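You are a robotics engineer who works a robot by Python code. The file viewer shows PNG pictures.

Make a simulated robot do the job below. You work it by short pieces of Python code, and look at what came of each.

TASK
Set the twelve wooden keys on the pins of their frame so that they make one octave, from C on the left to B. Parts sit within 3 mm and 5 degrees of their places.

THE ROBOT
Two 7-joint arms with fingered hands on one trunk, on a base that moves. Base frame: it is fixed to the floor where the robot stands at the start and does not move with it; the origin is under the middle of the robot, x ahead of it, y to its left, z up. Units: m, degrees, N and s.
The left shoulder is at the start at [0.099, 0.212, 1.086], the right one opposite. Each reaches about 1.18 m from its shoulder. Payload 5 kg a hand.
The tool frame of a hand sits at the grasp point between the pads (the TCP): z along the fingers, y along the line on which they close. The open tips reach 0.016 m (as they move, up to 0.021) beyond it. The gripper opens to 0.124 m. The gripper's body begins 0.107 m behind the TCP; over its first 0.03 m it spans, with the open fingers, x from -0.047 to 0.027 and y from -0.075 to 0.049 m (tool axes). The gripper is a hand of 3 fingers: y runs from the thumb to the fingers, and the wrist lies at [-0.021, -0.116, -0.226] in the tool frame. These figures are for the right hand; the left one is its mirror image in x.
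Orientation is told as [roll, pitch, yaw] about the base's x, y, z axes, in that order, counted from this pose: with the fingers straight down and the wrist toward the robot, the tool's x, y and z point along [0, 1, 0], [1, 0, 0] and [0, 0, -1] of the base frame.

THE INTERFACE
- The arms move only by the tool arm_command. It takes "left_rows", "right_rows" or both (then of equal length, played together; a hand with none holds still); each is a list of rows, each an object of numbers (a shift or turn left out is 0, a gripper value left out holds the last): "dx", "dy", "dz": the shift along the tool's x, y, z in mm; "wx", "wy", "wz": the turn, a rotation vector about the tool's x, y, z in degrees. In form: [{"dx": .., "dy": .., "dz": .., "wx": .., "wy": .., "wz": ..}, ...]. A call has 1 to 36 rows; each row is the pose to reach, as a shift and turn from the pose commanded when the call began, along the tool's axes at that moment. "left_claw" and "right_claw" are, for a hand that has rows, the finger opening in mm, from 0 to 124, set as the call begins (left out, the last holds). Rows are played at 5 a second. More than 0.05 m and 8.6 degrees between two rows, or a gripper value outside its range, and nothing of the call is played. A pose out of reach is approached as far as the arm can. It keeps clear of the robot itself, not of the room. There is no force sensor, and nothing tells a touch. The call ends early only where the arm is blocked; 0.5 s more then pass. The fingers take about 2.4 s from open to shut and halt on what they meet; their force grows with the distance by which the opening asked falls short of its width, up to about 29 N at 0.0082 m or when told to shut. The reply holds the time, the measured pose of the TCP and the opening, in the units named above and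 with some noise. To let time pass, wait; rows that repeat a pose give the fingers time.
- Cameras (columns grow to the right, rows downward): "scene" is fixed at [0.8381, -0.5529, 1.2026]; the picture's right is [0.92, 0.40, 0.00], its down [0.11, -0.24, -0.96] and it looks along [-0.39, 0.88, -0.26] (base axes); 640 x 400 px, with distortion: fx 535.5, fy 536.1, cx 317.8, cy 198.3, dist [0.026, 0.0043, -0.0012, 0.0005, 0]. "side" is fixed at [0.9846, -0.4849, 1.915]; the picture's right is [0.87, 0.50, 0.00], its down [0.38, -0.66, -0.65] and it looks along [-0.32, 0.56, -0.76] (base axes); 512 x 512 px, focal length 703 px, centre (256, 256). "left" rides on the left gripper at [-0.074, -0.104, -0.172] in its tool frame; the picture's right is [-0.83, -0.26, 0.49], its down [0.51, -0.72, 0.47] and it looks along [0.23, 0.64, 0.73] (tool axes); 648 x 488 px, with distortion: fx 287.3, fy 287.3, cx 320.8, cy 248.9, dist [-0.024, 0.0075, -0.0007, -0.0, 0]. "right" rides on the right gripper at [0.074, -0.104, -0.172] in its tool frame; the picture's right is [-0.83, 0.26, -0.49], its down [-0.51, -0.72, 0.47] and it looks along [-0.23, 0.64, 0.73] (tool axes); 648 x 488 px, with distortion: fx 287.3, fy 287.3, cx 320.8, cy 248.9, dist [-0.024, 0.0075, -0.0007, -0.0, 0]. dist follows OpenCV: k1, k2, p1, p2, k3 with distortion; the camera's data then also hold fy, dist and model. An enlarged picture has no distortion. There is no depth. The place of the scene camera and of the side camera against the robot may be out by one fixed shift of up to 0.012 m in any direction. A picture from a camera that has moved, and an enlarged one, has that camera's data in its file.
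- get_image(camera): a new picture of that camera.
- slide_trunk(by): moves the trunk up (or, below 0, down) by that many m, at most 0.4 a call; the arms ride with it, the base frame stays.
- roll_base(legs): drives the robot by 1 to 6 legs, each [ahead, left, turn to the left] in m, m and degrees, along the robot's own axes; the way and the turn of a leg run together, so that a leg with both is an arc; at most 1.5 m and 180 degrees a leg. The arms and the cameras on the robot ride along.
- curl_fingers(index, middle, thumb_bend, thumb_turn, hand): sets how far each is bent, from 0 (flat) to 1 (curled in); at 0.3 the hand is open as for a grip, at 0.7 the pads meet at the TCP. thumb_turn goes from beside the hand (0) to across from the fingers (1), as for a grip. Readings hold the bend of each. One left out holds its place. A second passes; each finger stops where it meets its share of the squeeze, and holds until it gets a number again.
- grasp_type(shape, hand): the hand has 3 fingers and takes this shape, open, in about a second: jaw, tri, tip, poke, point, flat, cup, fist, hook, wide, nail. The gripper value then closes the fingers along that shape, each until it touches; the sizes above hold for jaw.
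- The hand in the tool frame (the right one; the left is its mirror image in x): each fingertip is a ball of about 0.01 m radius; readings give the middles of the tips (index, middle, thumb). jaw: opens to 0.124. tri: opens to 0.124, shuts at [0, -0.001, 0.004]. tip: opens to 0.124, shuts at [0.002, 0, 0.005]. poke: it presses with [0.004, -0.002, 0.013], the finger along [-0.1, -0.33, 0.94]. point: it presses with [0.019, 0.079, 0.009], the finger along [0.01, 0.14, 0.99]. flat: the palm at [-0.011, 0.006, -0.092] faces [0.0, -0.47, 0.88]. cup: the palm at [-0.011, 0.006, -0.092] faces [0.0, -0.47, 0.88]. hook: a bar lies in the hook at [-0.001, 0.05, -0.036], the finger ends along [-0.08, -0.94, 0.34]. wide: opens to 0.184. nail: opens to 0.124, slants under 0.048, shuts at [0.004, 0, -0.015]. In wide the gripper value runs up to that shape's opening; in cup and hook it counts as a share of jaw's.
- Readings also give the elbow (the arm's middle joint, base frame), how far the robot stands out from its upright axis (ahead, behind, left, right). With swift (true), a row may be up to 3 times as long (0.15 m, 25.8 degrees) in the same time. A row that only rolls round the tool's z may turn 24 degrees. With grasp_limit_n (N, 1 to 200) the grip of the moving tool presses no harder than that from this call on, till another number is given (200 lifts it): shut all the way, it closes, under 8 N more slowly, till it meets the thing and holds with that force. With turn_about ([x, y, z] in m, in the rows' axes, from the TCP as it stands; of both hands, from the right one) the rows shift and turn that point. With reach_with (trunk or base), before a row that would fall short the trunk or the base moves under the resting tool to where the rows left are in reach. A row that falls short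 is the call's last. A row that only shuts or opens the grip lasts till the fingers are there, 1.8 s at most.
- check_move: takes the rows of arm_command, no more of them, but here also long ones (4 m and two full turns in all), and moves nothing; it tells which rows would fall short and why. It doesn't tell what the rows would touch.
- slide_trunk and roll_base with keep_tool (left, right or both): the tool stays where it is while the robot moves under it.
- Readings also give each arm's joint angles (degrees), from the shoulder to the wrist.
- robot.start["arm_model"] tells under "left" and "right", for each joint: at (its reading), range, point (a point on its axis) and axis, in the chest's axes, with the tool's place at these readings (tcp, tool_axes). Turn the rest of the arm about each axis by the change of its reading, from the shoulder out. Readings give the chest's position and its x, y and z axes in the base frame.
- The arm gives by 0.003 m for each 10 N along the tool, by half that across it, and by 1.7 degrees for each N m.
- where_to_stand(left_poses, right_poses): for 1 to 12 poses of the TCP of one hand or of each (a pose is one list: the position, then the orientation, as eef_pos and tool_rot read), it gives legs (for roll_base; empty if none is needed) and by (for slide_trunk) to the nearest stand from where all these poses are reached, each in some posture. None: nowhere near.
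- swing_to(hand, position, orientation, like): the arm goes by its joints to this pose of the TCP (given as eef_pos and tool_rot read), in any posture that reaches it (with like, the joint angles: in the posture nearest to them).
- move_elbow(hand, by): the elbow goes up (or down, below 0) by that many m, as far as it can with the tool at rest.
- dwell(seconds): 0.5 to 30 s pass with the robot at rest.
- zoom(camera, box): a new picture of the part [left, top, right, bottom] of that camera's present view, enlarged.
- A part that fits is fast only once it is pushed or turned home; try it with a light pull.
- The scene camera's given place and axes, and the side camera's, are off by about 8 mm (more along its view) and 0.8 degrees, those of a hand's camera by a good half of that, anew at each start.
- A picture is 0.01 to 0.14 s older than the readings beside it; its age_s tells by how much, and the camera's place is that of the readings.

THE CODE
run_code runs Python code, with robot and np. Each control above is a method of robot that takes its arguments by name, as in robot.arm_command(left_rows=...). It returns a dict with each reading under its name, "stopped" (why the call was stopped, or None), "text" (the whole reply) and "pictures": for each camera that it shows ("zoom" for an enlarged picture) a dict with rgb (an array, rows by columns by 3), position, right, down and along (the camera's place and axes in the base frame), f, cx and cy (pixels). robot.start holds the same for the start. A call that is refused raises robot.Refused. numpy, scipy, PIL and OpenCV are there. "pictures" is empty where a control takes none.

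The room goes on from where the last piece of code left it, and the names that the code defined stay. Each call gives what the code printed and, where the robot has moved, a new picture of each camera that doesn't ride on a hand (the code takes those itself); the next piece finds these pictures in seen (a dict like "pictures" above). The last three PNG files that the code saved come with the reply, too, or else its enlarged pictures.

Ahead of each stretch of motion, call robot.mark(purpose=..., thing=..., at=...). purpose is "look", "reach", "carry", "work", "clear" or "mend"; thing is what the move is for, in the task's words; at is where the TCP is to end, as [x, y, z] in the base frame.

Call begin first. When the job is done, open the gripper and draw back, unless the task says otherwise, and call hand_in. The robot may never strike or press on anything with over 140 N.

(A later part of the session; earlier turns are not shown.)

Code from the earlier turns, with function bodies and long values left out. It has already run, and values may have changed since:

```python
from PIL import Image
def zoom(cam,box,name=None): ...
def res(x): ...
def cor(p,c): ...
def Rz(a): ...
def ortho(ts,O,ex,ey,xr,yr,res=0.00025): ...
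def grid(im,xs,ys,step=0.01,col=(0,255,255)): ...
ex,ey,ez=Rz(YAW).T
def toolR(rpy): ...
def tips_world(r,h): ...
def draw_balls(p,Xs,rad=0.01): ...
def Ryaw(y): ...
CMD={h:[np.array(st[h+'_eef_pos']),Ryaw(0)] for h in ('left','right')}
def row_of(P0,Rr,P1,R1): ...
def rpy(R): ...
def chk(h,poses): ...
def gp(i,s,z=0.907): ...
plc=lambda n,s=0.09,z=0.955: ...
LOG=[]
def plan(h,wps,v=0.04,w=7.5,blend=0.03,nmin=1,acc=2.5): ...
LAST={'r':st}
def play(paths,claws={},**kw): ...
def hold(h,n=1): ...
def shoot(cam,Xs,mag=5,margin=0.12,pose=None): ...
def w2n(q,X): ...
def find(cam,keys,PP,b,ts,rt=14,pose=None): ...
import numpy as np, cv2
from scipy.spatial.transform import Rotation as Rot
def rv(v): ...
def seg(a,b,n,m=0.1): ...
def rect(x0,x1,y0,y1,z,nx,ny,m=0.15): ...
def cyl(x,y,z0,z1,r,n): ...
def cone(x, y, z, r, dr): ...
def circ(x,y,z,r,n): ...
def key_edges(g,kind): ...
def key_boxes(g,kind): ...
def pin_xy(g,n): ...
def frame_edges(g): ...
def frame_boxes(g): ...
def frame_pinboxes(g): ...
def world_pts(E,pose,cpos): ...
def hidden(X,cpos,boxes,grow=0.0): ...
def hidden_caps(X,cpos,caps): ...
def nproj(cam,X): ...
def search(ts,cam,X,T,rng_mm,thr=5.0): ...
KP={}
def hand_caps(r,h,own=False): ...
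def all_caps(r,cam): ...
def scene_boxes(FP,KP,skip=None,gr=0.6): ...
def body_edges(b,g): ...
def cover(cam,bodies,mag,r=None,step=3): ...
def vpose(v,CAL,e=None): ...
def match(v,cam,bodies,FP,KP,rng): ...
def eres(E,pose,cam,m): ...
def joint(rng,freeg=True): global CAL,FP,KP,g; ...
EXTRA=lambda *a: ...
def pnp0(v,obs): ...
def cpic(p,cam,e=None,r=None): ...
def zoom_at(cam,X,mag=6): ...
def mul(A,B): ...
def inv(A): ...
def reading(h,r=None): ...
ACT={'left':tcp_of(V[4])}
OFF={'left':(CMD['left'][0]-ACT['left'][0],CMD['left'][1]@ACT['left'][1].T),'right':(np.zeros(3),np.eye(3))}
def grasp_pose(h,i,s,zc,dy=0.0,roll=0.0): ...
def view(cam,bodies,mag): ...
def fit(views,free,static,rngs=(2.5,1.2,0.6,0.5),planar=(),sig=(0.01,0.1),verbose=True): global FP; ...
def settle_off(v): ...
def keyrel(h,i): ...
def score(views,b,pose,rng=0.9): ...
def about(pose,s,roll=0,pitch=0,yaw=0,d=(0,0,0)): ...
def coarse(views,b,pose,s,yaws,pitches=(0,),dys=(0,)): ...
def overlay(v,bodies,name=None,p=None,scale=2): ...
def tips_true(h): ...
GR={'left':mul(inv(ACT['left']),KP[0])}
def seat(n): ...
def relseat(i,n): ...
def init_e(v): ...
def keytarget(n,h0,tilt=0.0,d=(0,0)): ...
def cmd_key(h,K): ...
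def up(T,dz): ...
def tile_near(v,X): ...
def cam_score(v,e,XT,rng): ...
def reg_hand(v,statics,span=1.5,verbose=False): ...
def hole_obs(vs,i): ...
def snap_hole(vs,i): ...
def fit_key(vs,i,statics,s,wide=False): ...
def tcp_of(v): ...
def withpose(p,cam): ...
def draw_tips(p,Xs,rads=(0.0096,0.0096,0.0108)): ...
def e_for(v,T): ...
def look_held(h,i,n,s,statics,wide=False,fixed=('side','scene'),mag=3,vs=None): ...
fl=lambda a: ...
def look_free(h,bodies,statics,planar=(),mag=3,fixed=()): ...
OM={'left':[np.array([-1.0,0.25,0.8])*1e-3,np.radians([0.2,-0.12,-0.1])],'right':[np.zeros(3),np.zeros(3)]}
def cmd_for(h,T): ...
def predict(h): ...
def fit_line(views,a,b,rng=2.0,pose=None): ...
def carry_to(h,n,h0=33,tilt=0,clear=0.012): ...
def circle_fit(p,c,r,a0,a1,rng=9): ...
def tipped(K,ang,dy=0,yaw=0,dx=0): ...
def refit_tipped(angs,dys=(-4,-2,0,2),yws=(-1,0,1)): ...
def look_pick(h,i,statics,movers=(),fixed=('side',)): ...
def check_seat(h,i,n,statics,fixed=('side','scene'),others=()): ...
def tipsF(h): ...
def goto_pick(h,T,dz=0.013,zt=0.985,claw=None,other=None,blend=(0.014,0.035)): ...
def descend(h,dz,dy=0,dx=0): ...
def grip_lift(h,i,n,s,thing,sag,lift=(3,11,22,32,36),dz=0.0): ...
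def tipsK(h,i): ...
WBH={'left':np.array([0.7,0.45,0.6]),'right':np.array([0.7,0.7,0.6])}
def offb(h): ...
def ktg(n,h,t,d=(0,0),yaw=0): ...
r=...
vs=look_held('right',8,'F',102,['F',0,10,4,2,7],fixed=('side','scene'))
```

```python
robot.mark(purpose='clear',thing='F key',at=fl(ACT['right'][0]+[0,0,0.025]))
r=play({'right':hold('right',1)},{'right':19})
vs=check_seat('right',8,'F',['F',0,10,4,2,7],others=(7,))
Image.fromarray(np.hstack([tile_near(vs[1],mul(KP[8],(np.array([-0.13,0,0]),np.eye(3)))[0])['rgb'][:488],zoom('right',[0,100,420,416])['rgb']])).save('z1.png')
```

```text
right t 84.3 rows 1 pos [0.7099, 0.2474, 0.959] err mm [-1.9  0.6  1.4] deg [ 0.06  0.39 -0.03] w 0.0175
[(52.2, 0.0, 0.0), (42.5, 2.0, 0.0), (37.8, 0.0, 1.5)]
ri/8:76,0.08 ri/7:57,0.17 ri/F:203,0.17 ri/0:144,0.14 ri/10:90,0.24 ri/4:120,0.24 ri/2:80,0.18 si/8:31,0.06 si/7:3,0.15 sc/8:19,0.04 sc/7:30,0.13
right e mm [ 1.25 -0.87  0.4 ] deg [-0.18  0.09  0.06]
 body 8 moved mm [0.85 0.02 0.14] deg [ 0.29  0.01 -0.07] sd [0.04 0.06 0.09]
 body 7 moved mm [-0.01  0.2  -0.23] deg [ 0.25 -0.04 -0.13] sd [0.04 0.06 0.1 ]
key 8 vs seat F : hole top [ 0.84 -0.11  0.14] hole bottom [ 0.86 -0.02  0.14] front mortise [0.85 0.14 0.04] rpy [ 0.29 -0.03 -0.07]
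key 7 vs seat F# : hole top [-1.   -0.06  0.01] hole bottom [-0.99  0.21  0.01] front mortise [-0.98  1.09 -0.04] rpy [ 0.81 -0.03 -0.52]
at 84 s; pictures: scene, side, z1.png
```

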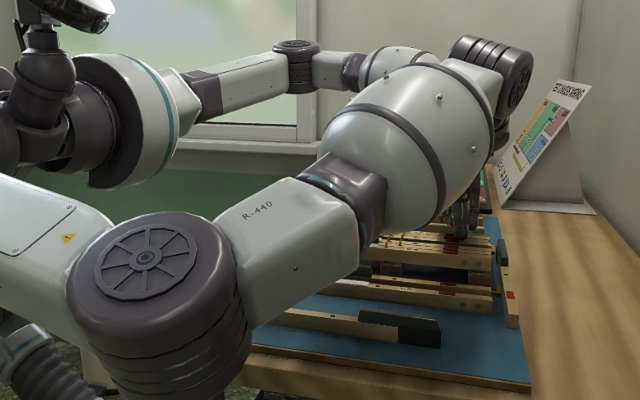

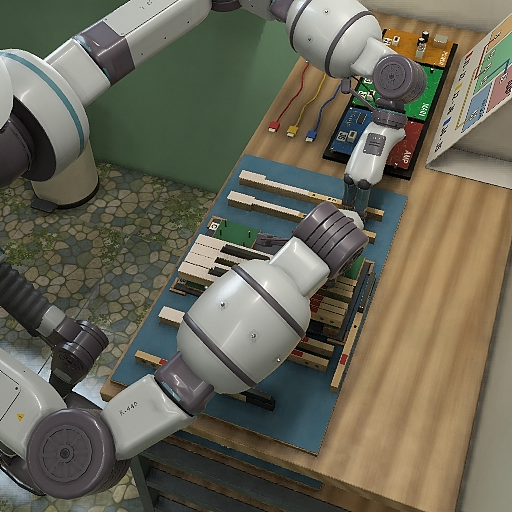

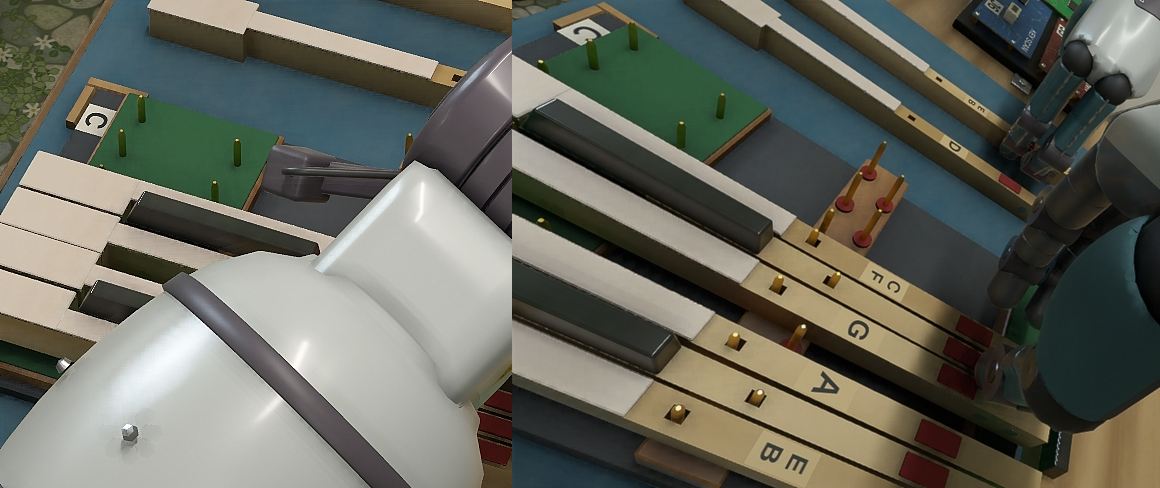

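```python
TR=grasp_pose('right',9,78,-2.8,dy=0.0,roll=-2.4); print(TR[0],rpy(TR[1]))
OFF['right']=(np.array([-1.5,-0.3,1.2])*1e-3,np.eye(3)); Tq=cmd_for('right',up(TR,0.022)); c=CMD['right']; zt=0.992
mid=(np.array([0.64,0.06,1.0]),Ryaw(9))
pR=plan('right',[(np.r_[c[0][:2],zt],c[1]),mid,(np.r_[Tq[0][:2],0.975],Tq[1]),Tq],blend=[0.016,0.05,0.022],w=8.0)
print(len(pR),chk('right',pR)[:200])
cl=CMD['left']; pL=hold('left',len(pR)-5)+[(cl[0]+[0,0,d*1e-3],cl[1]) for d in (3,12,25,37,42)]
GR['left']=mul(GR['left'],mul(inv(KP[1]),about(KP[1],88,0,-1.3,0)))
robot.mark(purpose='reach',thing='reversed black key',at=fl(TR[0]))
r=play({'right':pR,'left':pL}); print(r['right_elbow'],r['right_joint angles'],r['left_fingertips'])
vs=look_held('left',1,'E',88,['F',3,8,0],wide=True,fixed=('side','scene'))
vr=look_pick('right',9,['F',6,5,11],fixed=('side','scene'))
overlay(vr[0],[9,6,5,11,'F'],'z1.png');
```

```text
[ 0.539  -0.0363  0.9112] [ -0.0001  -2.4002 -82.0255]
28 right hand would fall short: row 26, 27, 28 (row 26: joint 6, 7 at its end (1 is at the shoulder); short by 0.002 m and 11.0 degrees; another posture of the arm reaches the last pose; with reach_with 
right t 90.5 rows 28 pos [0.5366, -0.0348, 0.9359] err mm [-0.6  1.7  1.4] deg [ 0.03 -0.14  0.03] w 0.0189
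left t 90.5 rows 28 pos [0.6655, 0.4482, 0.9526] err mm [-0.1 -1.7  0.1] deg [-0.14 -0.23  0.  ] w 0.0081
[0.4597, -0.2883, 1.3907] [168.5, 12.7, -120.9, 123.0, 114.5, -94.5, 172.6] [[-0.0084, 0.0117, 0.0039], [0.0156, 0.0129, 0.0051], [0.0003, -0.0145, 0.0025]]
coarse [(197.8, -0.0, 0.7, 0.0), (185.3, 0.7, 0.7, 1.5), (183.4, 0.7, 0.7, 0.0)]
le/1:137,0.14 le/F:209,0.22 le/3:163,0.11 le/8:167,0.18 le/0:67,0.31 si/1:162,0.11 sc/1:166,0.23
left e mm [ 1.33  0.8  -0.23] deg [0.11 0.14 0.08]
 body 1 moved mm [-0.01  0.02 -0.01] deg [-0.04 -0.    0.  ] sd [0.04 0.02 0.02]
 hole check [('left', [-0.02, 0.02]), ('side', [0.03, 0.07])]
tips in key frame (index, middle, thumb) mm [[79.0, -11.2, -3.4], [103.0, -12.4, -5.0], [87.6, 15.0, -3.2]]
 cmd-act mm [0.3  1.01 1.12] [ 0.05  0.11 -0.  ]
key 1 vs seat E : hole top [ -2.41 194.49  12.18] hole bottom [ -1.94 194.4   12.19] front mortise [ -1.86 195.31   8.84] rpy [-0.24 -1.43 -0.39]
ri/9:105,0.08 ri/6:110,0.17 ri/5:17,1.13 si/9:102,0.06 sc/9:131,0.16
right e mm [ 2.02 -0.46 -0.06] deg [ 0.16 -0.1  -0.02]
 body 9 moved mm [ 0.    0.05 -0.08] deg [-0.03 -0.    0.01] sd [0.03 0.02 0.02]
 cmd-act mm [-0.79 -0.15  0.26] [-0.03  0.04 -0.12] key rpy [   0.03   -0.   -172.01]
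tips in key frame (index, middle, thumb) mm [[70.2, 19.3, 21.0], [94.7, 18.9, 21.4], [78.5, -20.1, 20.9]]
at 91 s; pictures: scene, side, z1.png
```

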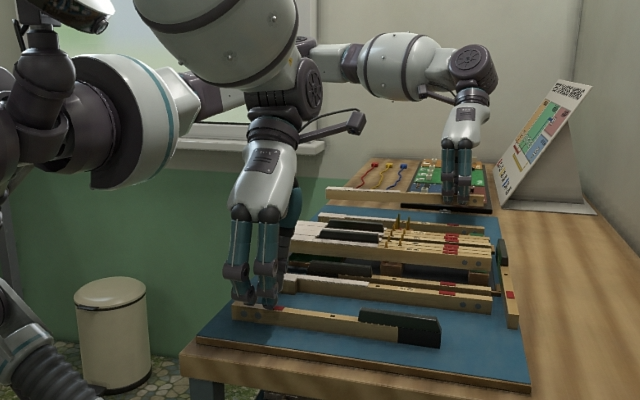

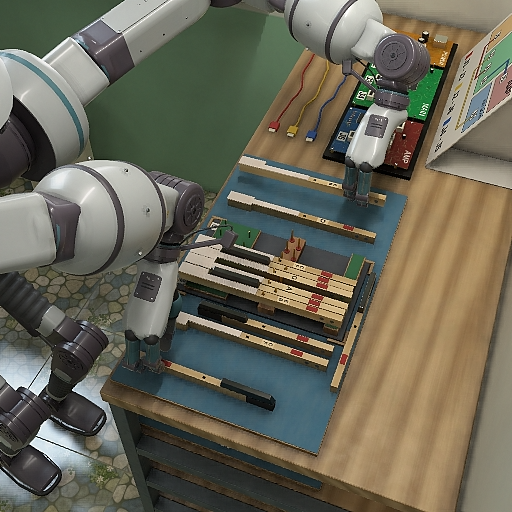

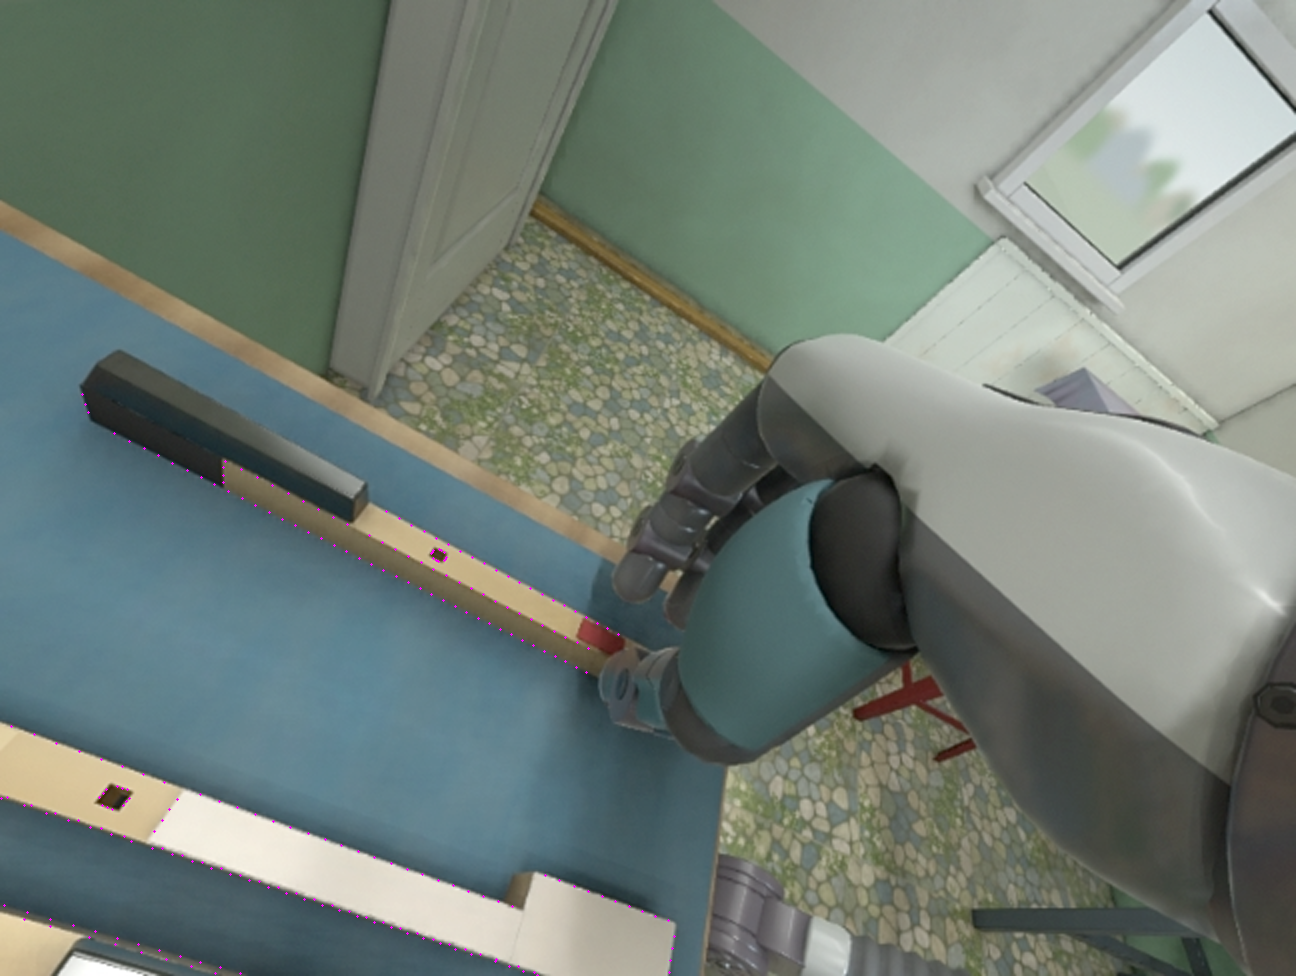

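```python
c=CMD['right']
dn=[(c[0]-ez*d*1e-3,c[1]) for d in (6,14,21,24)]
print(chk('right',dn))
print([l for l in r['text'].split('\n') if 'allow' in l or 'chest' in l or 'trunk' in l])
Tg=mul(keytarget('G#',35),inv(mul(inv(KP[9]),TR))) if False else mul(keytarget('G#',35),mul(inv(KP[9]),TR))
print(Tg[0],rpy(Tg[1]))
print(chk('right',dn+[(c[0]+ez*0.03,c[1]),(np.array([0.62,0.05,1.0]),Ryaw(-40)),(np.array([0.66,0.12,1.0]),Ryaw(30)),Tg]))
```

```text
every row is in reach
right fingertips at the last pose, as now bent (base frame): [[0.549, -0.053, 0.907], [0.524, -0.056, 0.907], [0.534, -0.016, 0.907]]
["left joints allow a turn about the tool's z of: [120.0, -240.0]", "right joints allow a turn about the tool's z of: [0.0, -350.0]", 'trunk travel left (down, up): [-0.275, 0.288]', 'chest position: [0.0829, -0.0004, 1.0977]', 'chest axes: [[0.8075, 0.0, -0.5898], [-0.0001, 1.0, -0.0001], [0.5898, 0.0001, 0.8075]]']
[0.7146 0.2051 0.974 ] [ 0.0056 -2.369  98.8773]
right hand would fall short: row 8 (row 8: the arm would meet the robot's body; short by 0.047 m and 132.0 degrees; another posture of the arm reaches the last pose; with reach_with the robot looks for a place from which the rows are in reach)
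right fingertips at the last pose, as now bent (base frame): [[0.703, 0.224, 0.97], [0.728, 0.228, 0.97], [0.718, 0.187, 0.97]]
at 91 s; pictures: scene, side
```

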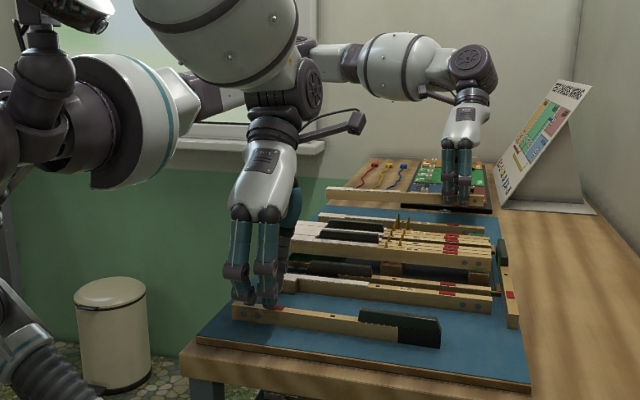

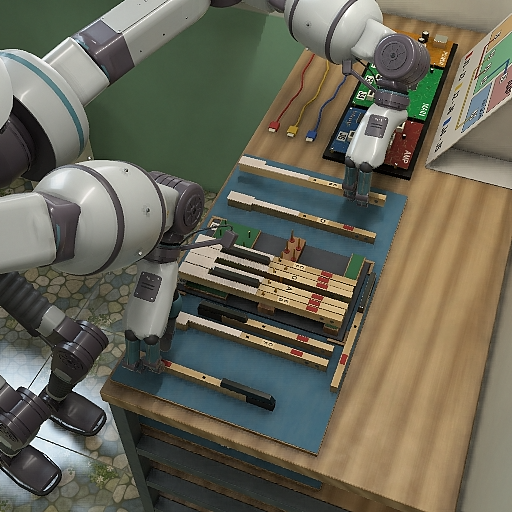

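```python
def rows_of(h,poses):
    out=[]; prev=np.zeros(3)
    for q in poses:
        d=row_of(*CMD[h],*q); w=np.array([d['wx'],d['wy'],d['wz']]); n=np.linalg.norm(w)
        if n>90:
            alt=w*(1-360/n)
            if np.linalg.norm(alt-prev)<np.linalg.norm(w-prev): w=alt
        d['wx'],d['wy'],d['wz']=fl(w); prev=w; out.append(d)
    return out
def chk(h,poses): return robot.check_move(**{h+'_rows':rows_of(h,poses)})['text']
def play(paths,claws={},**kw):
    N=max(len(p) for p in paths.values()); args={}
    for h,p in paths.items():
        p=p+[p[-1]]*(N-len(p)); args[h+'_rows']=rows_of(h,p)
        if h in claws: args[h+'_claw']=claws[h]
    r=robot.arm_command(**args,**kw); LAST['r']=r
    for h,p in paths.items():
        CMD[h]=[p[-1][0].copy(),p[-1][1].copy()]
        e=np.array(r[h+'_eef_pos'])-CMD[h][0]; er=Rot.from_matrix(toolR(r[h+'_tool_rot'])@CMD[h][1].T).as_rotvec(degrees=True)
        LOG.append((h,CMD[h][0].copy(),CMD[h][1].copy(),r[h+'_eef_pos'],r[h+'_tool_rot']))
        print(h,'t',r['time_s'],'rows',N,'pos',r[h+'_eef_pos'],'err mm',(e*1000).round(1),'deg',er.round(2),'w',r[h+'_gripper_width'])
    if r['stopped']: print('STOPPED',r['stopped'],r['text']); raise RuntimeError('stopped')
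    return r
print(chk('right',dn+[(c[0]+ez*0.03,c[1]),(np.array([0.62,0.05,1.0]),Ryaw(-40)),(np.array([0.66,0.12,1.0]),Ryaw(30)),Tg])[:150])
def carry_path(h,n,h0=33,tilt=0,clear=0.012):
    Th=cmd_key(h,keytarget(n,h0,tilt)); c0=CMD[h]; zt=Th[0][2]+clear
    return plan(h,[(np.r_[c0[0][:2],zt],c0[1]),up(Th,clear),Th],blend=[0.012,0.008])
OM['left'][0]=np.array([-1.5,-0.2,1.0])*1e-3; OFF['left']=(np.array([-1.0,-0.6,1.0])*1e-3,OFF['left'][1])
robot.mark(purpose='carry',thing='E/B key (E)',at=fl(mul(seat('E'),inv(GR['left']))[0]))
r=play({'left':carry_path('left','E',34.5),'right':[(c[0]-ez*23.8*f*1e-3,c[1]) for f in (0.1,0.3,0.55,0.78,0.93,1)]})
vr=look_pick('right',9,['F',6,5,11],fixed=('side','scene'))
vs=look_held('left',1,'E',88,['F',8,0,7,3],fixed=('side','scene'))
overlay(vs[0],[1,8,0,7,'F'],'z1.png');
```

```text
every row is in reach
right fingertips at the last pose, as now bent (base frame): [[0.703, 0.224, 0.97], [0.728, 0.228, 0.97], [0.718, 0.187, 0.97]]
left t 92.7 rows 9 pos [0.6984, 0.2569, 0.9731] err mm [ 1.9 -0.4  0.5] deg [-0.01  0.15  0.01] w 0.0082
right t 92.7 rows 9 pos [0.538, -0.0339, 0.9129] err mm [0.8 2.6 2.2] deg [-0.2   0.03  0.13] w 0.0189
ri/9:101,0.09 ri/6:110,0.18 ri/5:16,1.49 si/9:100,0.06 sc/9:105,0.15
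right e mm [2.83 0.66 0.16] deg [ 0.21 -0.14 -0.04]
 body 9 moved mm [0. 0. 0.] deg [ 0.04  0.   -0.02] sd [0.03 0.02 0.02]
 cmd-act mm [-1.31 -1.68  0.41] [-0.04  0.03 -0.17] key rpy [  -0.01   -0.   -172.03]
tips in key frame (index, middle, thumb) mm [[69.4, 17.9, -3.0], [93.9, 17.4, -2.5], [77.8, -21.5, -3.0]]
le/1:138,0.12 le/F:208,0.30 le/8:41,0.13 le/0:66,0.27 le/7:2,0.91 si/1:126,0.08 sc/1:160,0.15
left e mm [ 0.91 -0.68 -0.42] deg [0.07 0.09 0.09]
 body 1 moved mm [ 0.03  0.11 -0.04] deg [-0.13 -0.03  0.03] sd [0.03 0.03 0.02]
 hole check [('left', [-0.02, 0.01]), ('side', [0.04, 0.07]), ('scene', [-0.09, -0.14])]
tips in key frame (index, middle, thumb) mm [[79.0, -11.4, -3.5], [103.0, -12.6, -5.3], [87.6, 14.9, -3.4]]
 cmd-act mm [-2.86  0.42  0.2 ] [-0.11 -0.19 -0.07]
key 1 vs seat E : hole top [ 1.56 -1.27 35.27] hole bottom [ 1.61 -1.24 35.27] front mortise [ 1.59 -1.84 34.93] rpy [ 0.09 -0.15  0.26]
at 93 s; pictures: scene, side, z1.png
```

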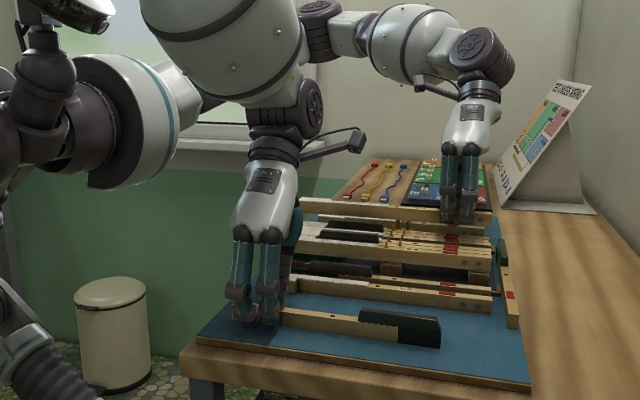

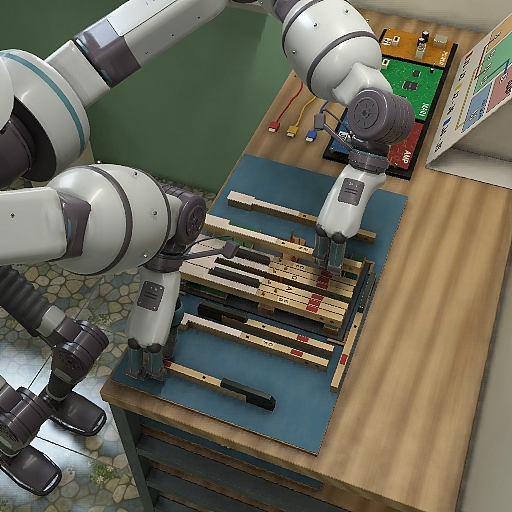

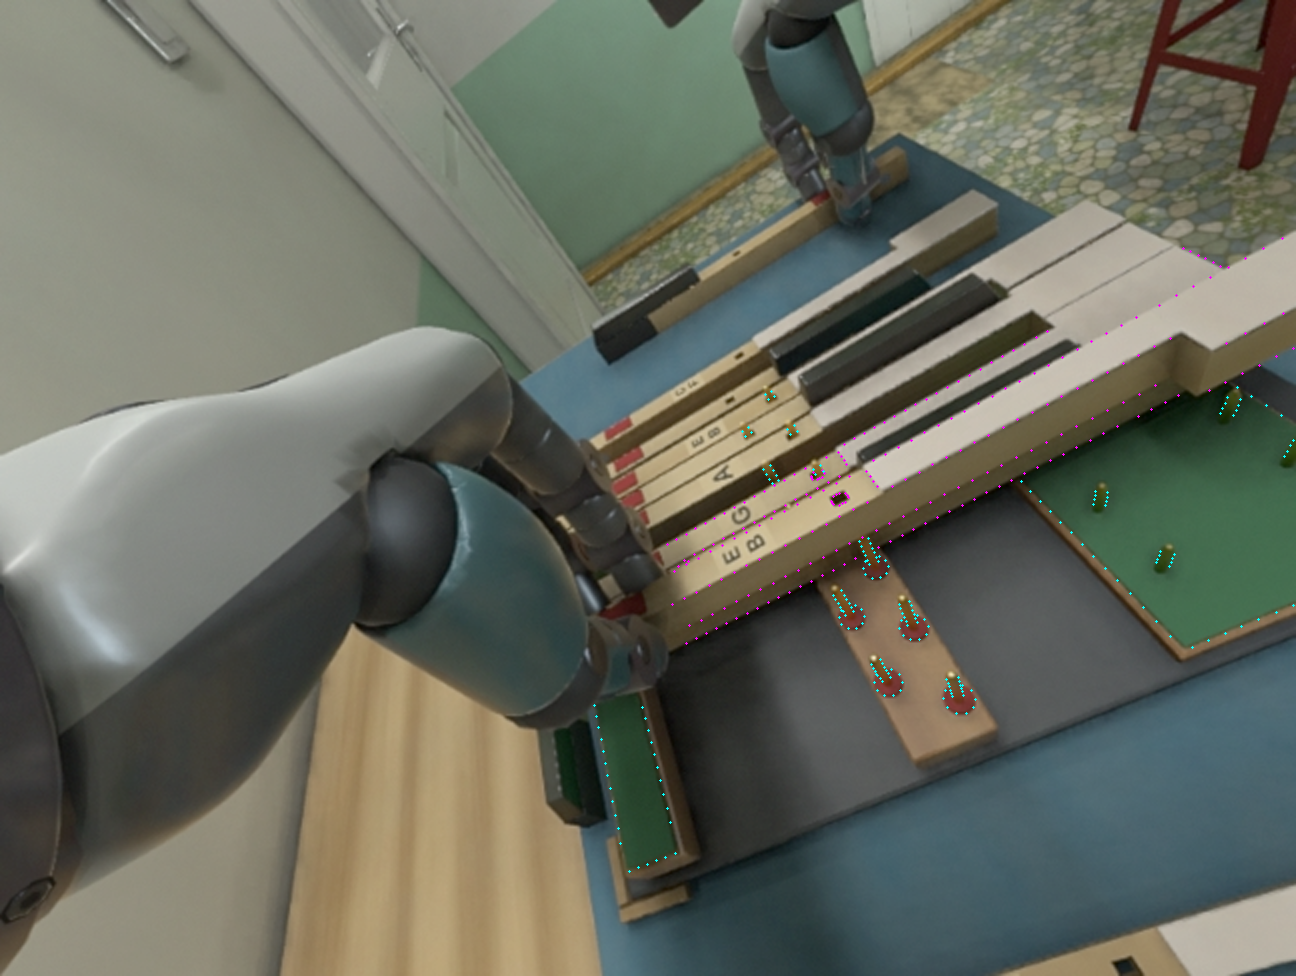

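```python
OM['left'][0]=np.array([-1.7,0.1,0.9])*1e-3
c=CMD['right']
r=play({'left':[cmd_key('left',ktg('E',h,0,(0,0.1),-0.05)) for h in (33.5,31,28,25.5,23.8,23.2)],'right':[(c[0]-ey*0.0009,c[1])]},{'right':0},grasp_limit_n=20)
print(r['right_fingertips'])
GR['right']=mul(inv((ACT['right'][0]-ey*0.0009,ACT['right'][1])),about(KP[9],78,0,-1.2,0))
vs=look_held('left',1,'E',88,['F',8,0,7,3],fixed=('side','scene'))
```

```text
left t 94.2 rows 6 pos [0.696, 0.2582, 0.9599] err mm [ 0.8  0.4 -0.6] deg [ 0.05 -0.03  0.26] w 0.0082
right t 94.2 rows 6 pos [0.537, -0.0354, 0.9104] err mm [-0.3  2.  -0.3] deg [-0.08 -0.05  0.03] w 0.0052
[[0.0086, 0.0129, 0.0055], [-0.0159, 0.0117, 0.0051], [0.0005, -0.0141, 0.0043]]
le/1:139,0.12 le/F:194,0.27 le/8:8,1.99 le/0:81,0.24 le/7:25,0.97 si/1:119,0.12 sc/1:131,0.16
left e mm [ 0.9   0.49 -0.15] deg [-0.04  0.14  0.11]
 body 1 moved mm [ 0.03 -0.04  0.03] deg [0.02 0.03 0.03] sd [0.03 0.03 0.02]
 hole check [('left', [0.02, 0.01]), ('side', [-0.11, 0.01]), ('scene', [-0.01, -0.13])]
tips in key frame (index, middle, thumb) mm [[79.1, -11.5, -3.6], [103.0, -12.8, -5.5], [87.9, 14.8, -3.5]]
 cmd-act mm [-1.93 -0.17  2.04] [-0.07 -0.12 -0.3 ]
key 1 vs seat E : hole top [-0.67 -0.18 21.4 ] hole bottom [-0.61 -0.17 21.4 ] front mortise [-0.64 -1.39 20.91] rpy [ 0.02 -0.21  0.53]
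at 94 s; pictures: scene, side, 911_zoom.png, 913_zoom.png, 914_zoom.png
```

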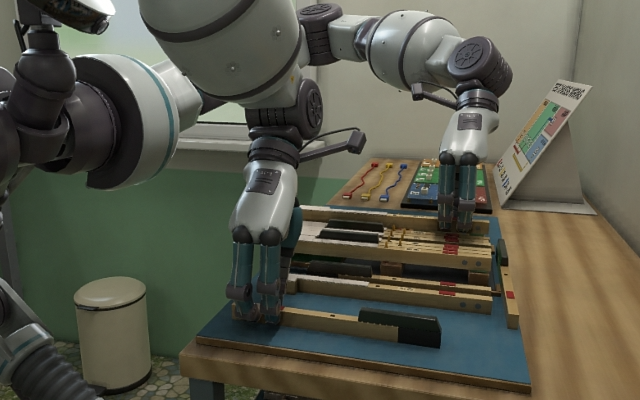

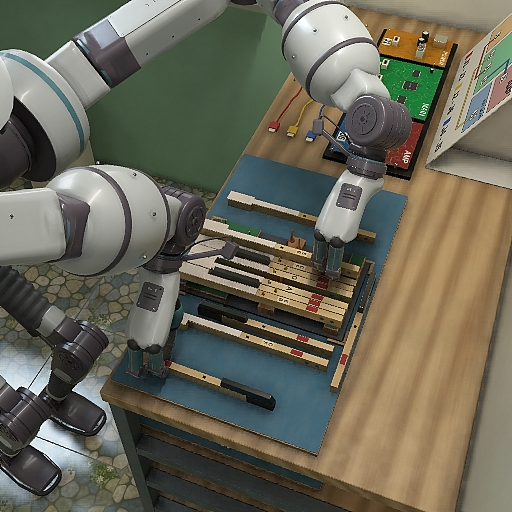

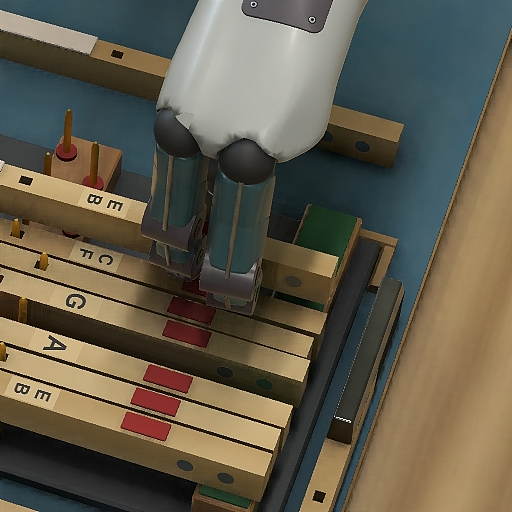

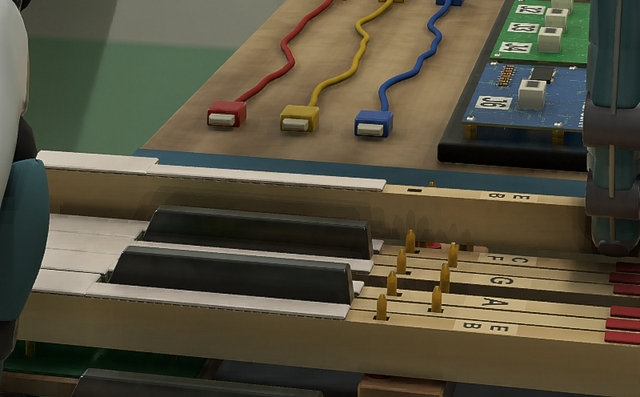

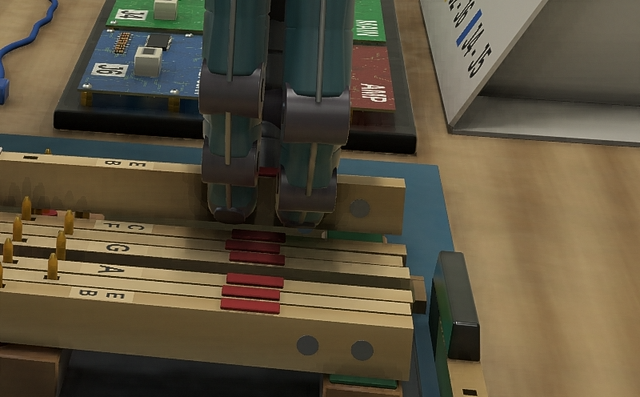

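```python
OM['left'][1]=np.radians([0.0,-0.12,-0.1])
r=play({'left':[cmd_key('left',ktg('E',h,t,(0,0.1),y)) for h,t,y in ((22.3,0,0.1),(22.3,0,-0.2),(21,0.6,-0.2),(18.8,1.5,-0.15),(16.8,2.3,-0.1),(16,2.5,-0.1))]})
vs=look_held('left',1,'E',88,['F',0,10,3],fixed=('side','scene')); tipsF('left');
Image.fromarray(zoom('side',[170,205,330,325])['rgb']).save('z1.png')
```

```text
left t 95.6 rows 6 pos [0.6959, 0.2563, 0.957] err mm [ 0.5 -1.  -1.2] deg [-0.2   0.13 -0.03] w 0.0085
le/1:140,0.15 le/F:180,0.22 le/0:80,0.29 le/10:100,0.24 si/1:98,0.11 sc/1:116,0.19
left e mm [ 1.11  0.95 -0.91] deg [0.06 0.43 0.03]
 body 1 moved mm [ 0.01  0.02 -0.01] deg [-0.05  0.    0.  ] sd [0.03 0.03 0.02]
 hole check [('left', [-0.0, -0.02]), ('side', [-0.02, 0.07]), ('scene', [-0.03, -0.39])]
tips in key frame (index, middle, thumb) mm [[79.3, -11.4, -3.6], [103.3, -13.0, -5.7], [87.5, 15.4, -4.3]]
 cmd-act mm [-1.51  0.03  1.55] [ 0.17 -0.46  0.06]
key 1 vs seat E : hole top [-1.27 -0.29 15.84] hole bottom [-0.41 -0.49 15.86] front mortise [-0.28 -1.    9.72] rpy [-0.62 -2.62  0.22]
tips vs frame [[78.2, -68.6, 34.9], [102.2, -70.1, 33.9], [86.3, -41.8, 34.3]]
at 96 s; pictures: scene, side, z1.png
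```

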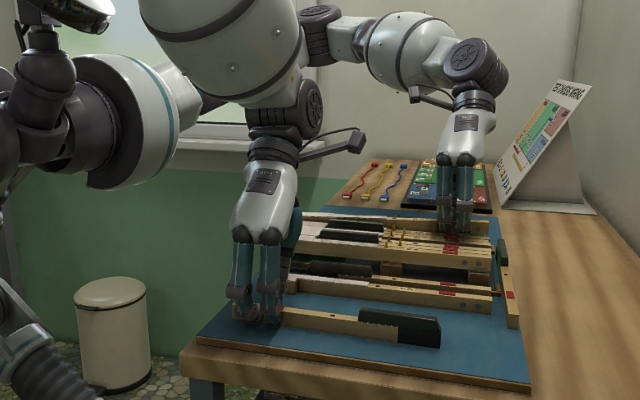

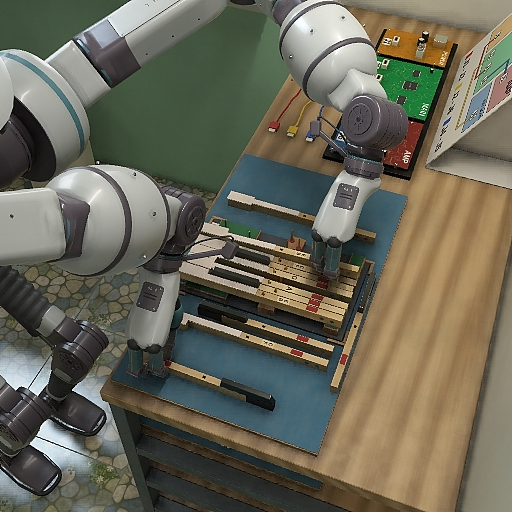

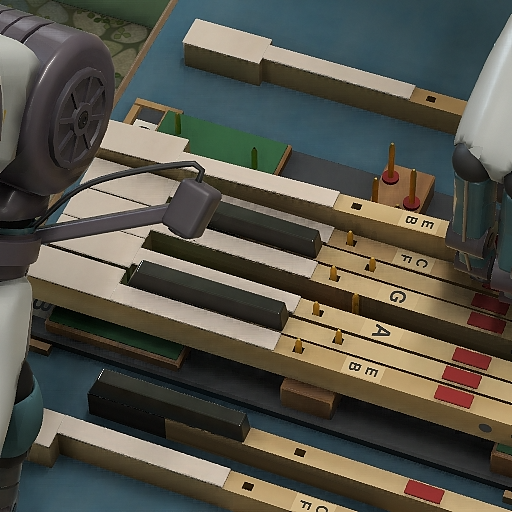

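```python
r=play({'left':[cmd_key('left',ktg('E',h,t,(0,0.05),y)) for h,t,y in ((15.6,2.7,-0.1),(14.2,3.4,-0.1),(12.7,4.2,-0.05),(11.6,4.8,0))]})
vs=look_held('left',1,'E',88,['F',0,10,3],fixed=('side','scene')); tipsF('left')
hb,fb,e=relseat(1,'E')
if fb[2]<3.5 and abs(fb[1])<1.3:
    robot.mark(purpose='clear',thing='E key',at=fl(ACT['left'][0]+[0,0,0.025]))
    r=play({'left':hold('left',1)},{'left':19})
    vs=check_seat('left',1,'E',['F',0,10,3],others=(8,))
Image.fromarray(zoom('side',[170,205,330,325])['rgb']).save('z1.png')
```

```text
left t 96.7 rows 4 pos [0.6962, 0.2555, 0.9558] err mm [ 0.6 -1.9 -1.1] deg [0.1  0.27 0.  ] w 0.0085
le/1:138,0.12 le/F:174,0.30 le/0:80,0.26 le/10:100,0.24 si/1:97,0.13 sc/1:111,0.17
left e mm [ 0.01 -0.48 -1.38] deg [-0.08  0.2   0.03]
 body 1 moved mm [ 0.03 -0.07  0.04] deg [0.11 0.01 0.  ] sd [0.03 0.03 0.02]
 hole check [('left', [-0.02, -0.06]), ('side', [-0.01, 0.05]), ('scene', [-0.02, 0.18])]
tips in key frame (index, middle, thumb) mm [[79.4, -11.6, -3.6], [103.3, -13.0, -5.7], [87.6, 15.1, -3.7]]
 cmd-act mm [-1.33  1.29  0.72] [ 0.01 -0.42  0.01]
key 1 vs seat E : hole top [-1.31 -0.47 12.54] hole bottom [ 0.18 -0.45 12.59] front mortise [0.63 0.37 2.12] rpy [ 0.11 -4.52 -0.35]
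tips vs frame [[78.1, -69.7, 34.1], [102.1, -71.2, 33.9], [86.4, -43.1, 34.7]]
key 1 vs seat E : hole top [-1.31 -0.47 12.54] hole bottom [ 0.18 -0.45 12.59] front mortise [0.63 0.37 2.12] rpy [ 0.11 -4.52 -0.35]
left t 98.2 rows 1 pos [0.6963, 0.2552, 0.9559] err mm [ 0.7 -2.2 -1. ] deg [0.1  0.27 0.  ] w 0.0182
[(125.2, 0.0, 0.0), (111.5, 0.0, -1.5), (111.0, 2.0, 0.0)]
le/1:144,0.10 le/8:111,0.14 le/F:172,0.35 le/0:80,0.26 le/10:100,0.25 si/1:85,0.13 si/8:62,0.07 sc/1:41,0.11 sc/8:44,0.14
left e mm [ 0.09 -0.34 -1.84] deg [-0.    0.18  0.02]
 body 1 moved mm [ 0.67 -0.08  0.28] deg [ 0.24  0.09 -0.03] sd [0.03 0.02 0.03]
 body 8 moved mm [ 0.05 -0.12  0.04] deg [-0.38  0.04  0.08] sd [0.03 0.02 0.03]
key 1 vs seat E : hole top [ 0.65 -0.19  0.28] hole bottom [ 0.63 -0.1   0.28] front mortise [ 0.64 -0.03  0.43] rpy [ 0.25  0.05 -0.03]
key 8 vs seat F : hole top [ 0.87 -0.24  0.18] hole bottom [ 0.85 -0.26  0.18] front mortise [ 0.85 -0.3   0.34] rpy [-0.08  0.06  0.02]
at 98 s; pictures: scene, side, z1.png
```

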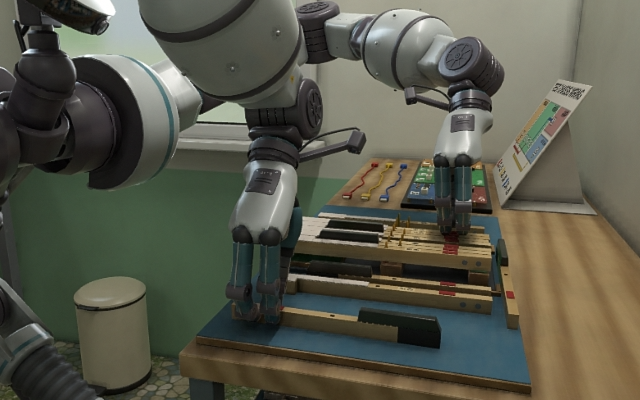

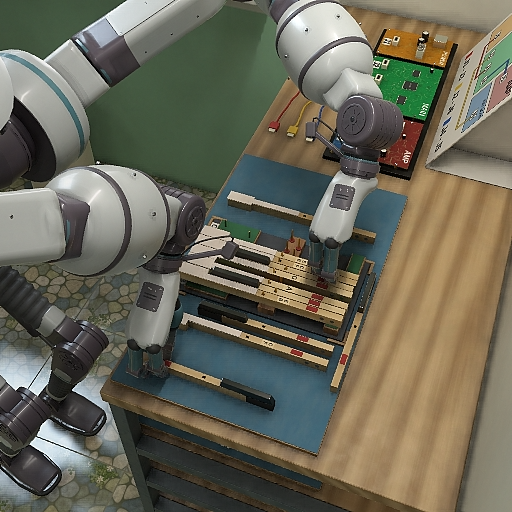

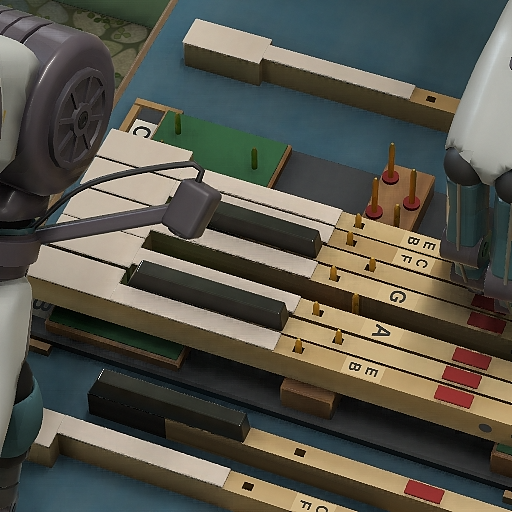

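```python
TL=grasp_pose('left',3,90,-2.8,dy=0.0,roll=-2.4); c=CMD['right']
robot.mark(purpose='reach',thing='D key',at=fl(TL[0]))
pR=hold('right',3)+[(c[0]+[0,0,d*1e-3],c[1]) for d in (3,12,25,37,42)]
t=chk('right',pR); print(t[:60]); assert t.startswith('every')
r=goto_pick('left',TL,zt=0.978,other={'right':pR},blend=(0.012,0.025)); print(r['left_fingertips'],r['right_fingertips'])
vl=look_pick('left',3,['F',1,8,0])
OFF['right']=(np.array([-1.0,-0.8,1.5])*1e-3,OFF['right'][1])
vs=look_held('right',9,'G#',78,['F',6,5,11],wide=True,fixed=('side','scene'))
print(Rot.from_matrix(KP[9][1]).as_euler('xyz',degrees=True))
```

```text
every row is in reach
right fingertips at the last pose, as 
left t 100.2 rows 8 pos [0.68, 0.3879, 0.9245] err mm [ 1.6 -1.  -0.8] deg [ 0.1  -0.11 -0.1 ] w 0.0169
right t 100.2 rows 8 pos [0.5386, -0.0364, 0.9536] err mm [1.3 1.  0.9] deg [-0.1   0.05  0.13] w 0.0053
[[-0.0075, 0.0195, 0.0052], [0.0163, 0.0183, 0.0045], [-0.0003, -0.0198, 0.0045]] [[0.0086, 0.0129, 0.0055], [-0.0152, 0.0124, 0.0033], [-0.0004, -0.0136, 0.003]]
le/3:150,0.07 le/F:178,0.31 le/1:156,0.28 le/8:65,0.23 le/0:54,0.29 si/3:162,0.08
left e mm [-0.03  0.3  -2.46] deg [ 0.07  0.17 -0.01]
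 body 3 moved mm [ 0.05 -0.08  0.11] deg [ 0.02 -0.   -0.01] sd [0.04 0.03 0.04]
 cmd-act mm [-1.55  1.43  1.35] [-0.11 -0.03  0.09] key rpy [ 0.02 -0.01  8.87]
tips in key frame (index, middle, thumb) mm [[82.3, -20.3, 9.9], [106.1, -19.2, 10.6], [89.6, 19.0, 9.0]]
coarse [(130.6, -0.0, 0.0, -1.5), (125.8, -0.0, 0.7, -1.5), (120.8, -0.7, 0.7, -1.5)]
ri/9:98,0.08 si/9:97,0.05 sc/9:104,0.11
right e mm [0.93 0.03 0.84] deg [-0.14 -0.34  0.11]
 body 9 moved mm [ 0.03  0.01 -0.02] deg [-0.03 -0.01 -0.02] sd [0.04 0.04 0.03]
 hole check [('right', [-0.03, -0.03]), ('side', [0.04, 0.03]), ('scene', [0.06, -0.04])]
tips in key frame (index, middle, thumb) mm [[69.2, 14.1, -4.4], [93.1, 13.7, -3.1], [78.5, -12.5, -3.7]]
 cmd-act mm [-0.61  0.44  1.05] [ 0.26  0.22 -0.25]
key 9 vs seat G# : hole top [ -56.   -213.36   12.08] hole bottom [ -56.57 -213.19   12.09] front mortise [ 139.36 -215.26    9.09] rpy [ -0.47  -1.75 178.79]
[  -0.4735   -1.7563 -172.3169]
at 100 s; pictures: scene, side, 977_zoom.png, 979_zoom.png, 980_zoom.png
```

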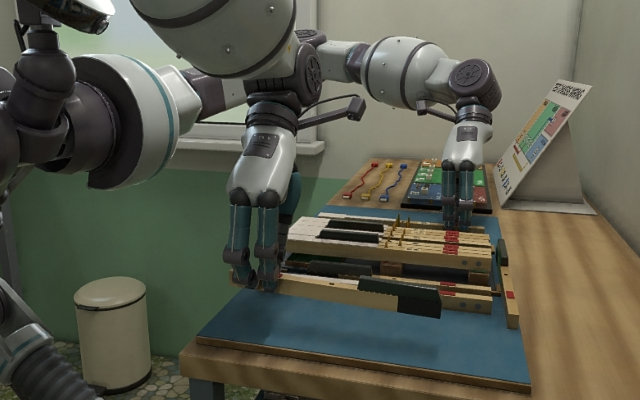

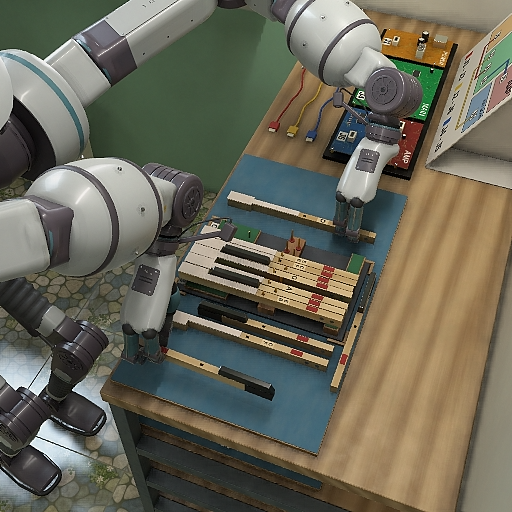

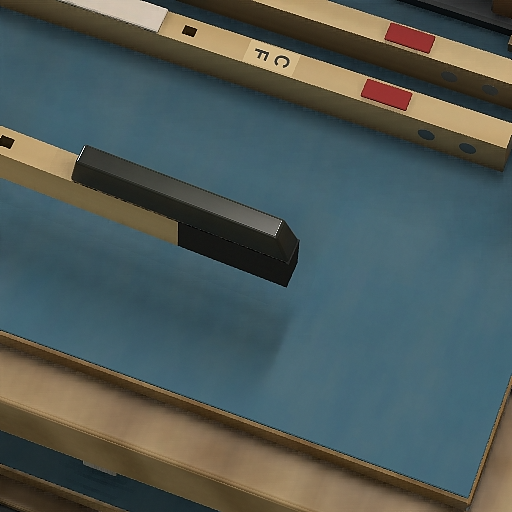

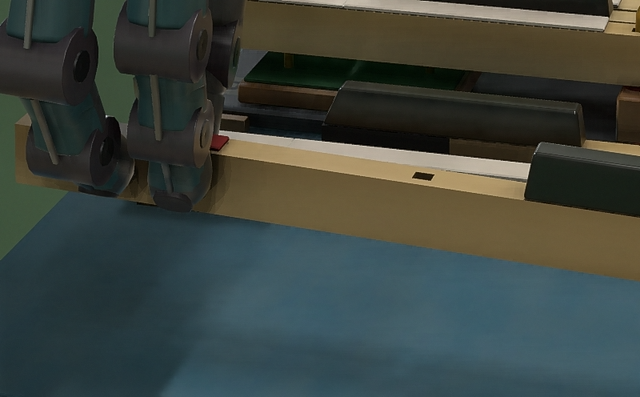

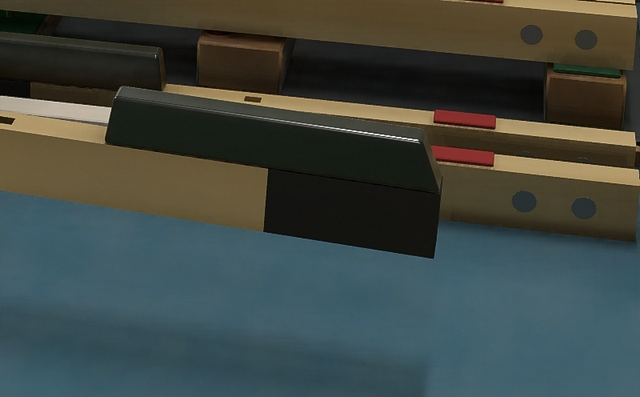

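```python
OFF['right']=(np.array([-2.3,0.3,1.8])*1e-3,np.eye(3)); OM['right'][0]=np.array([-2.3,0.3,1.8])*1e-3
Th=cmd_key('right',keytarget('G#',35.5)); c=CMD['right']; zt=0.998
Rend=Th[1]
wps=[(np.r_[c[0][:2],zt-0.004],c[1]),(np.array([0.62,0.03,zt+0.004]),Rz(-90)@Rend),(np.r_[Th[0][:2],zt-0.006],Rend),Th]
pR=plan('right',wps,blend=[0.018,0.06,0.01],w=7.8); t=chk('right',pR); print(len(pR),t[:150]); assert t.startswith('every')
lo=[];fr=[]
for p,R in pR:
    K=mul((p,R),GR['right']); f_=mul(K,(np.array([-0.122,0,-0.019]),np.eye(3)))[0]; fr.append(f_)
print(np.round(fr,3)[::2].tolist())
cl=CMD['left']; pL=[(cl[0]+(-ez*12.6*f+ey*0.6*min(1,2*f))*1e-3,cl[1]) for f in (0.2,0.5,0.8,1)]
robot.mark(purpose='carry',thing='black key (G sharp)',at=fl(mul(seat('G#'),inv(GR['right']))[0]))
r=play({'right':pR,'left':pL}); print(r['right_elbow'],r['right_joint angles'])
vl=look_pick('left',3,['F',1,8,0])
vs=look_held('right',9,'G#',78,['F',0,10,4,2,7,8,1],fixed=('side','scene'),wide=True)
overlay(vs[0],[9,7,0,10,4,'F'],'z1.png');
```

```text
28 every row is in reach
right fingertips at the last pose, as now bent (base frame): [[0.702, 0.218, 0.971], [0.726, 0.222, 0.971], [0.715, 0.194, 0.971
[[0.735, -0.01, 0.935], [0.739, 0.013, 0.968], [0.732, 0.072, 0.972], [0.715, 0.126, 0.974], [0.688, 0.171, 0.977], [0.653, 0.205, 0.979], [0.615, 0.228, 0.98], [0.577, 0.241, 0.981], [0.543, 0.245, 0.98], [0.516, 0.242, 0.979], [0.499, 0.23, 0.977], [0.494, 0.211, 0.975], [0.503, 0.188, 0.974], [0.515, 0.174, 0.963]]
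right t 106.2 rows 28 pos [0.7128, 0.2067, 0.9752] err mm [0.6 0.3 0.7] deg [ 0.13 -0.02  0.05] w 0.0054
left t 106.2 rows 28 pos [0.68, 0.3885, 0.9131] err mm [ 1.7 -1.   0.4] deg [ 0.1  -0.11  0.  ] w 0.0169
[0.5706, -0.3061, 1.1167] [129.7, 15.7, -81.7, 83.8, 115.2, -65.9, -33.4]
le/3:143,0.07 le/F:170,0.31 le/1:155,0.28 le/8:64,0.21 le/0:54,0.27 si/3:80,0.08
left e mm [ 1.4   0.55 -0.56] deg [-0.01  0.15 -0.06]
 body 3 moved mm [-0.    0.    0.02] deg [ 0.08 -0.01  0.01] sd [0.05 0.05 0.07]
 cmd-act mm [-1.6   1.4   0.43] [-0.12  0.03  0.08] key rpy [ 0.09 -0.03  8.88]
tips in key frame (index, middle, thumb) mm [[82.4, -19.7, -1.8], [106.2, -18.6, -1.1], [89.7, 19.6, -2.8]]
coarse [(100.5, 1.4, -0.7, 0.0), (99.8, 0.7, -0.7, -1.5), (99.7, 1.4, 0.0, 0.0)]
ri/9:98,0.07 ri/F:154,0.30 ri/0:43,0.15 ri/10:87,0.24 ri/4:157,0.16 ri/2:72,0.13 ri/7:17,0.09 ri/8:88,0.16 ri/1:107,0.07 si/9:3,0.11 sc/9:119,0.16
right e mm [ 0.94 -1.47  0.92] deg [-0.08  0.21  0.01]
 body 9 moved mm [-0.02 -0.01  0.  ] deg [ 0.02 -0.   -0.  ] sd [0.04 0.03 0.03]
 hole check [('right', [0.05, -0.02]), ('scene', [-0.01, 0.13])]
tips in key frame (index, middle, thumb) mm [[70.1, 14.2, -4.0], [94.2, 12.9, -4.7], [78.8, -12.5, -3.6]]
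 cmd-act mm [-1.37  0.11  1.57] [-0.02 -0.14 -0.14]
key 9 vs seat G# : hole top [-1.47 -1.37 35.16] hole bottom [-1.4  -1.54 35.16] front mortise [-1.37 -3.78 34.79] rpy [-0.51 -0.22  1.31]
at 106 s; pictures: scene, side, z1.png
```

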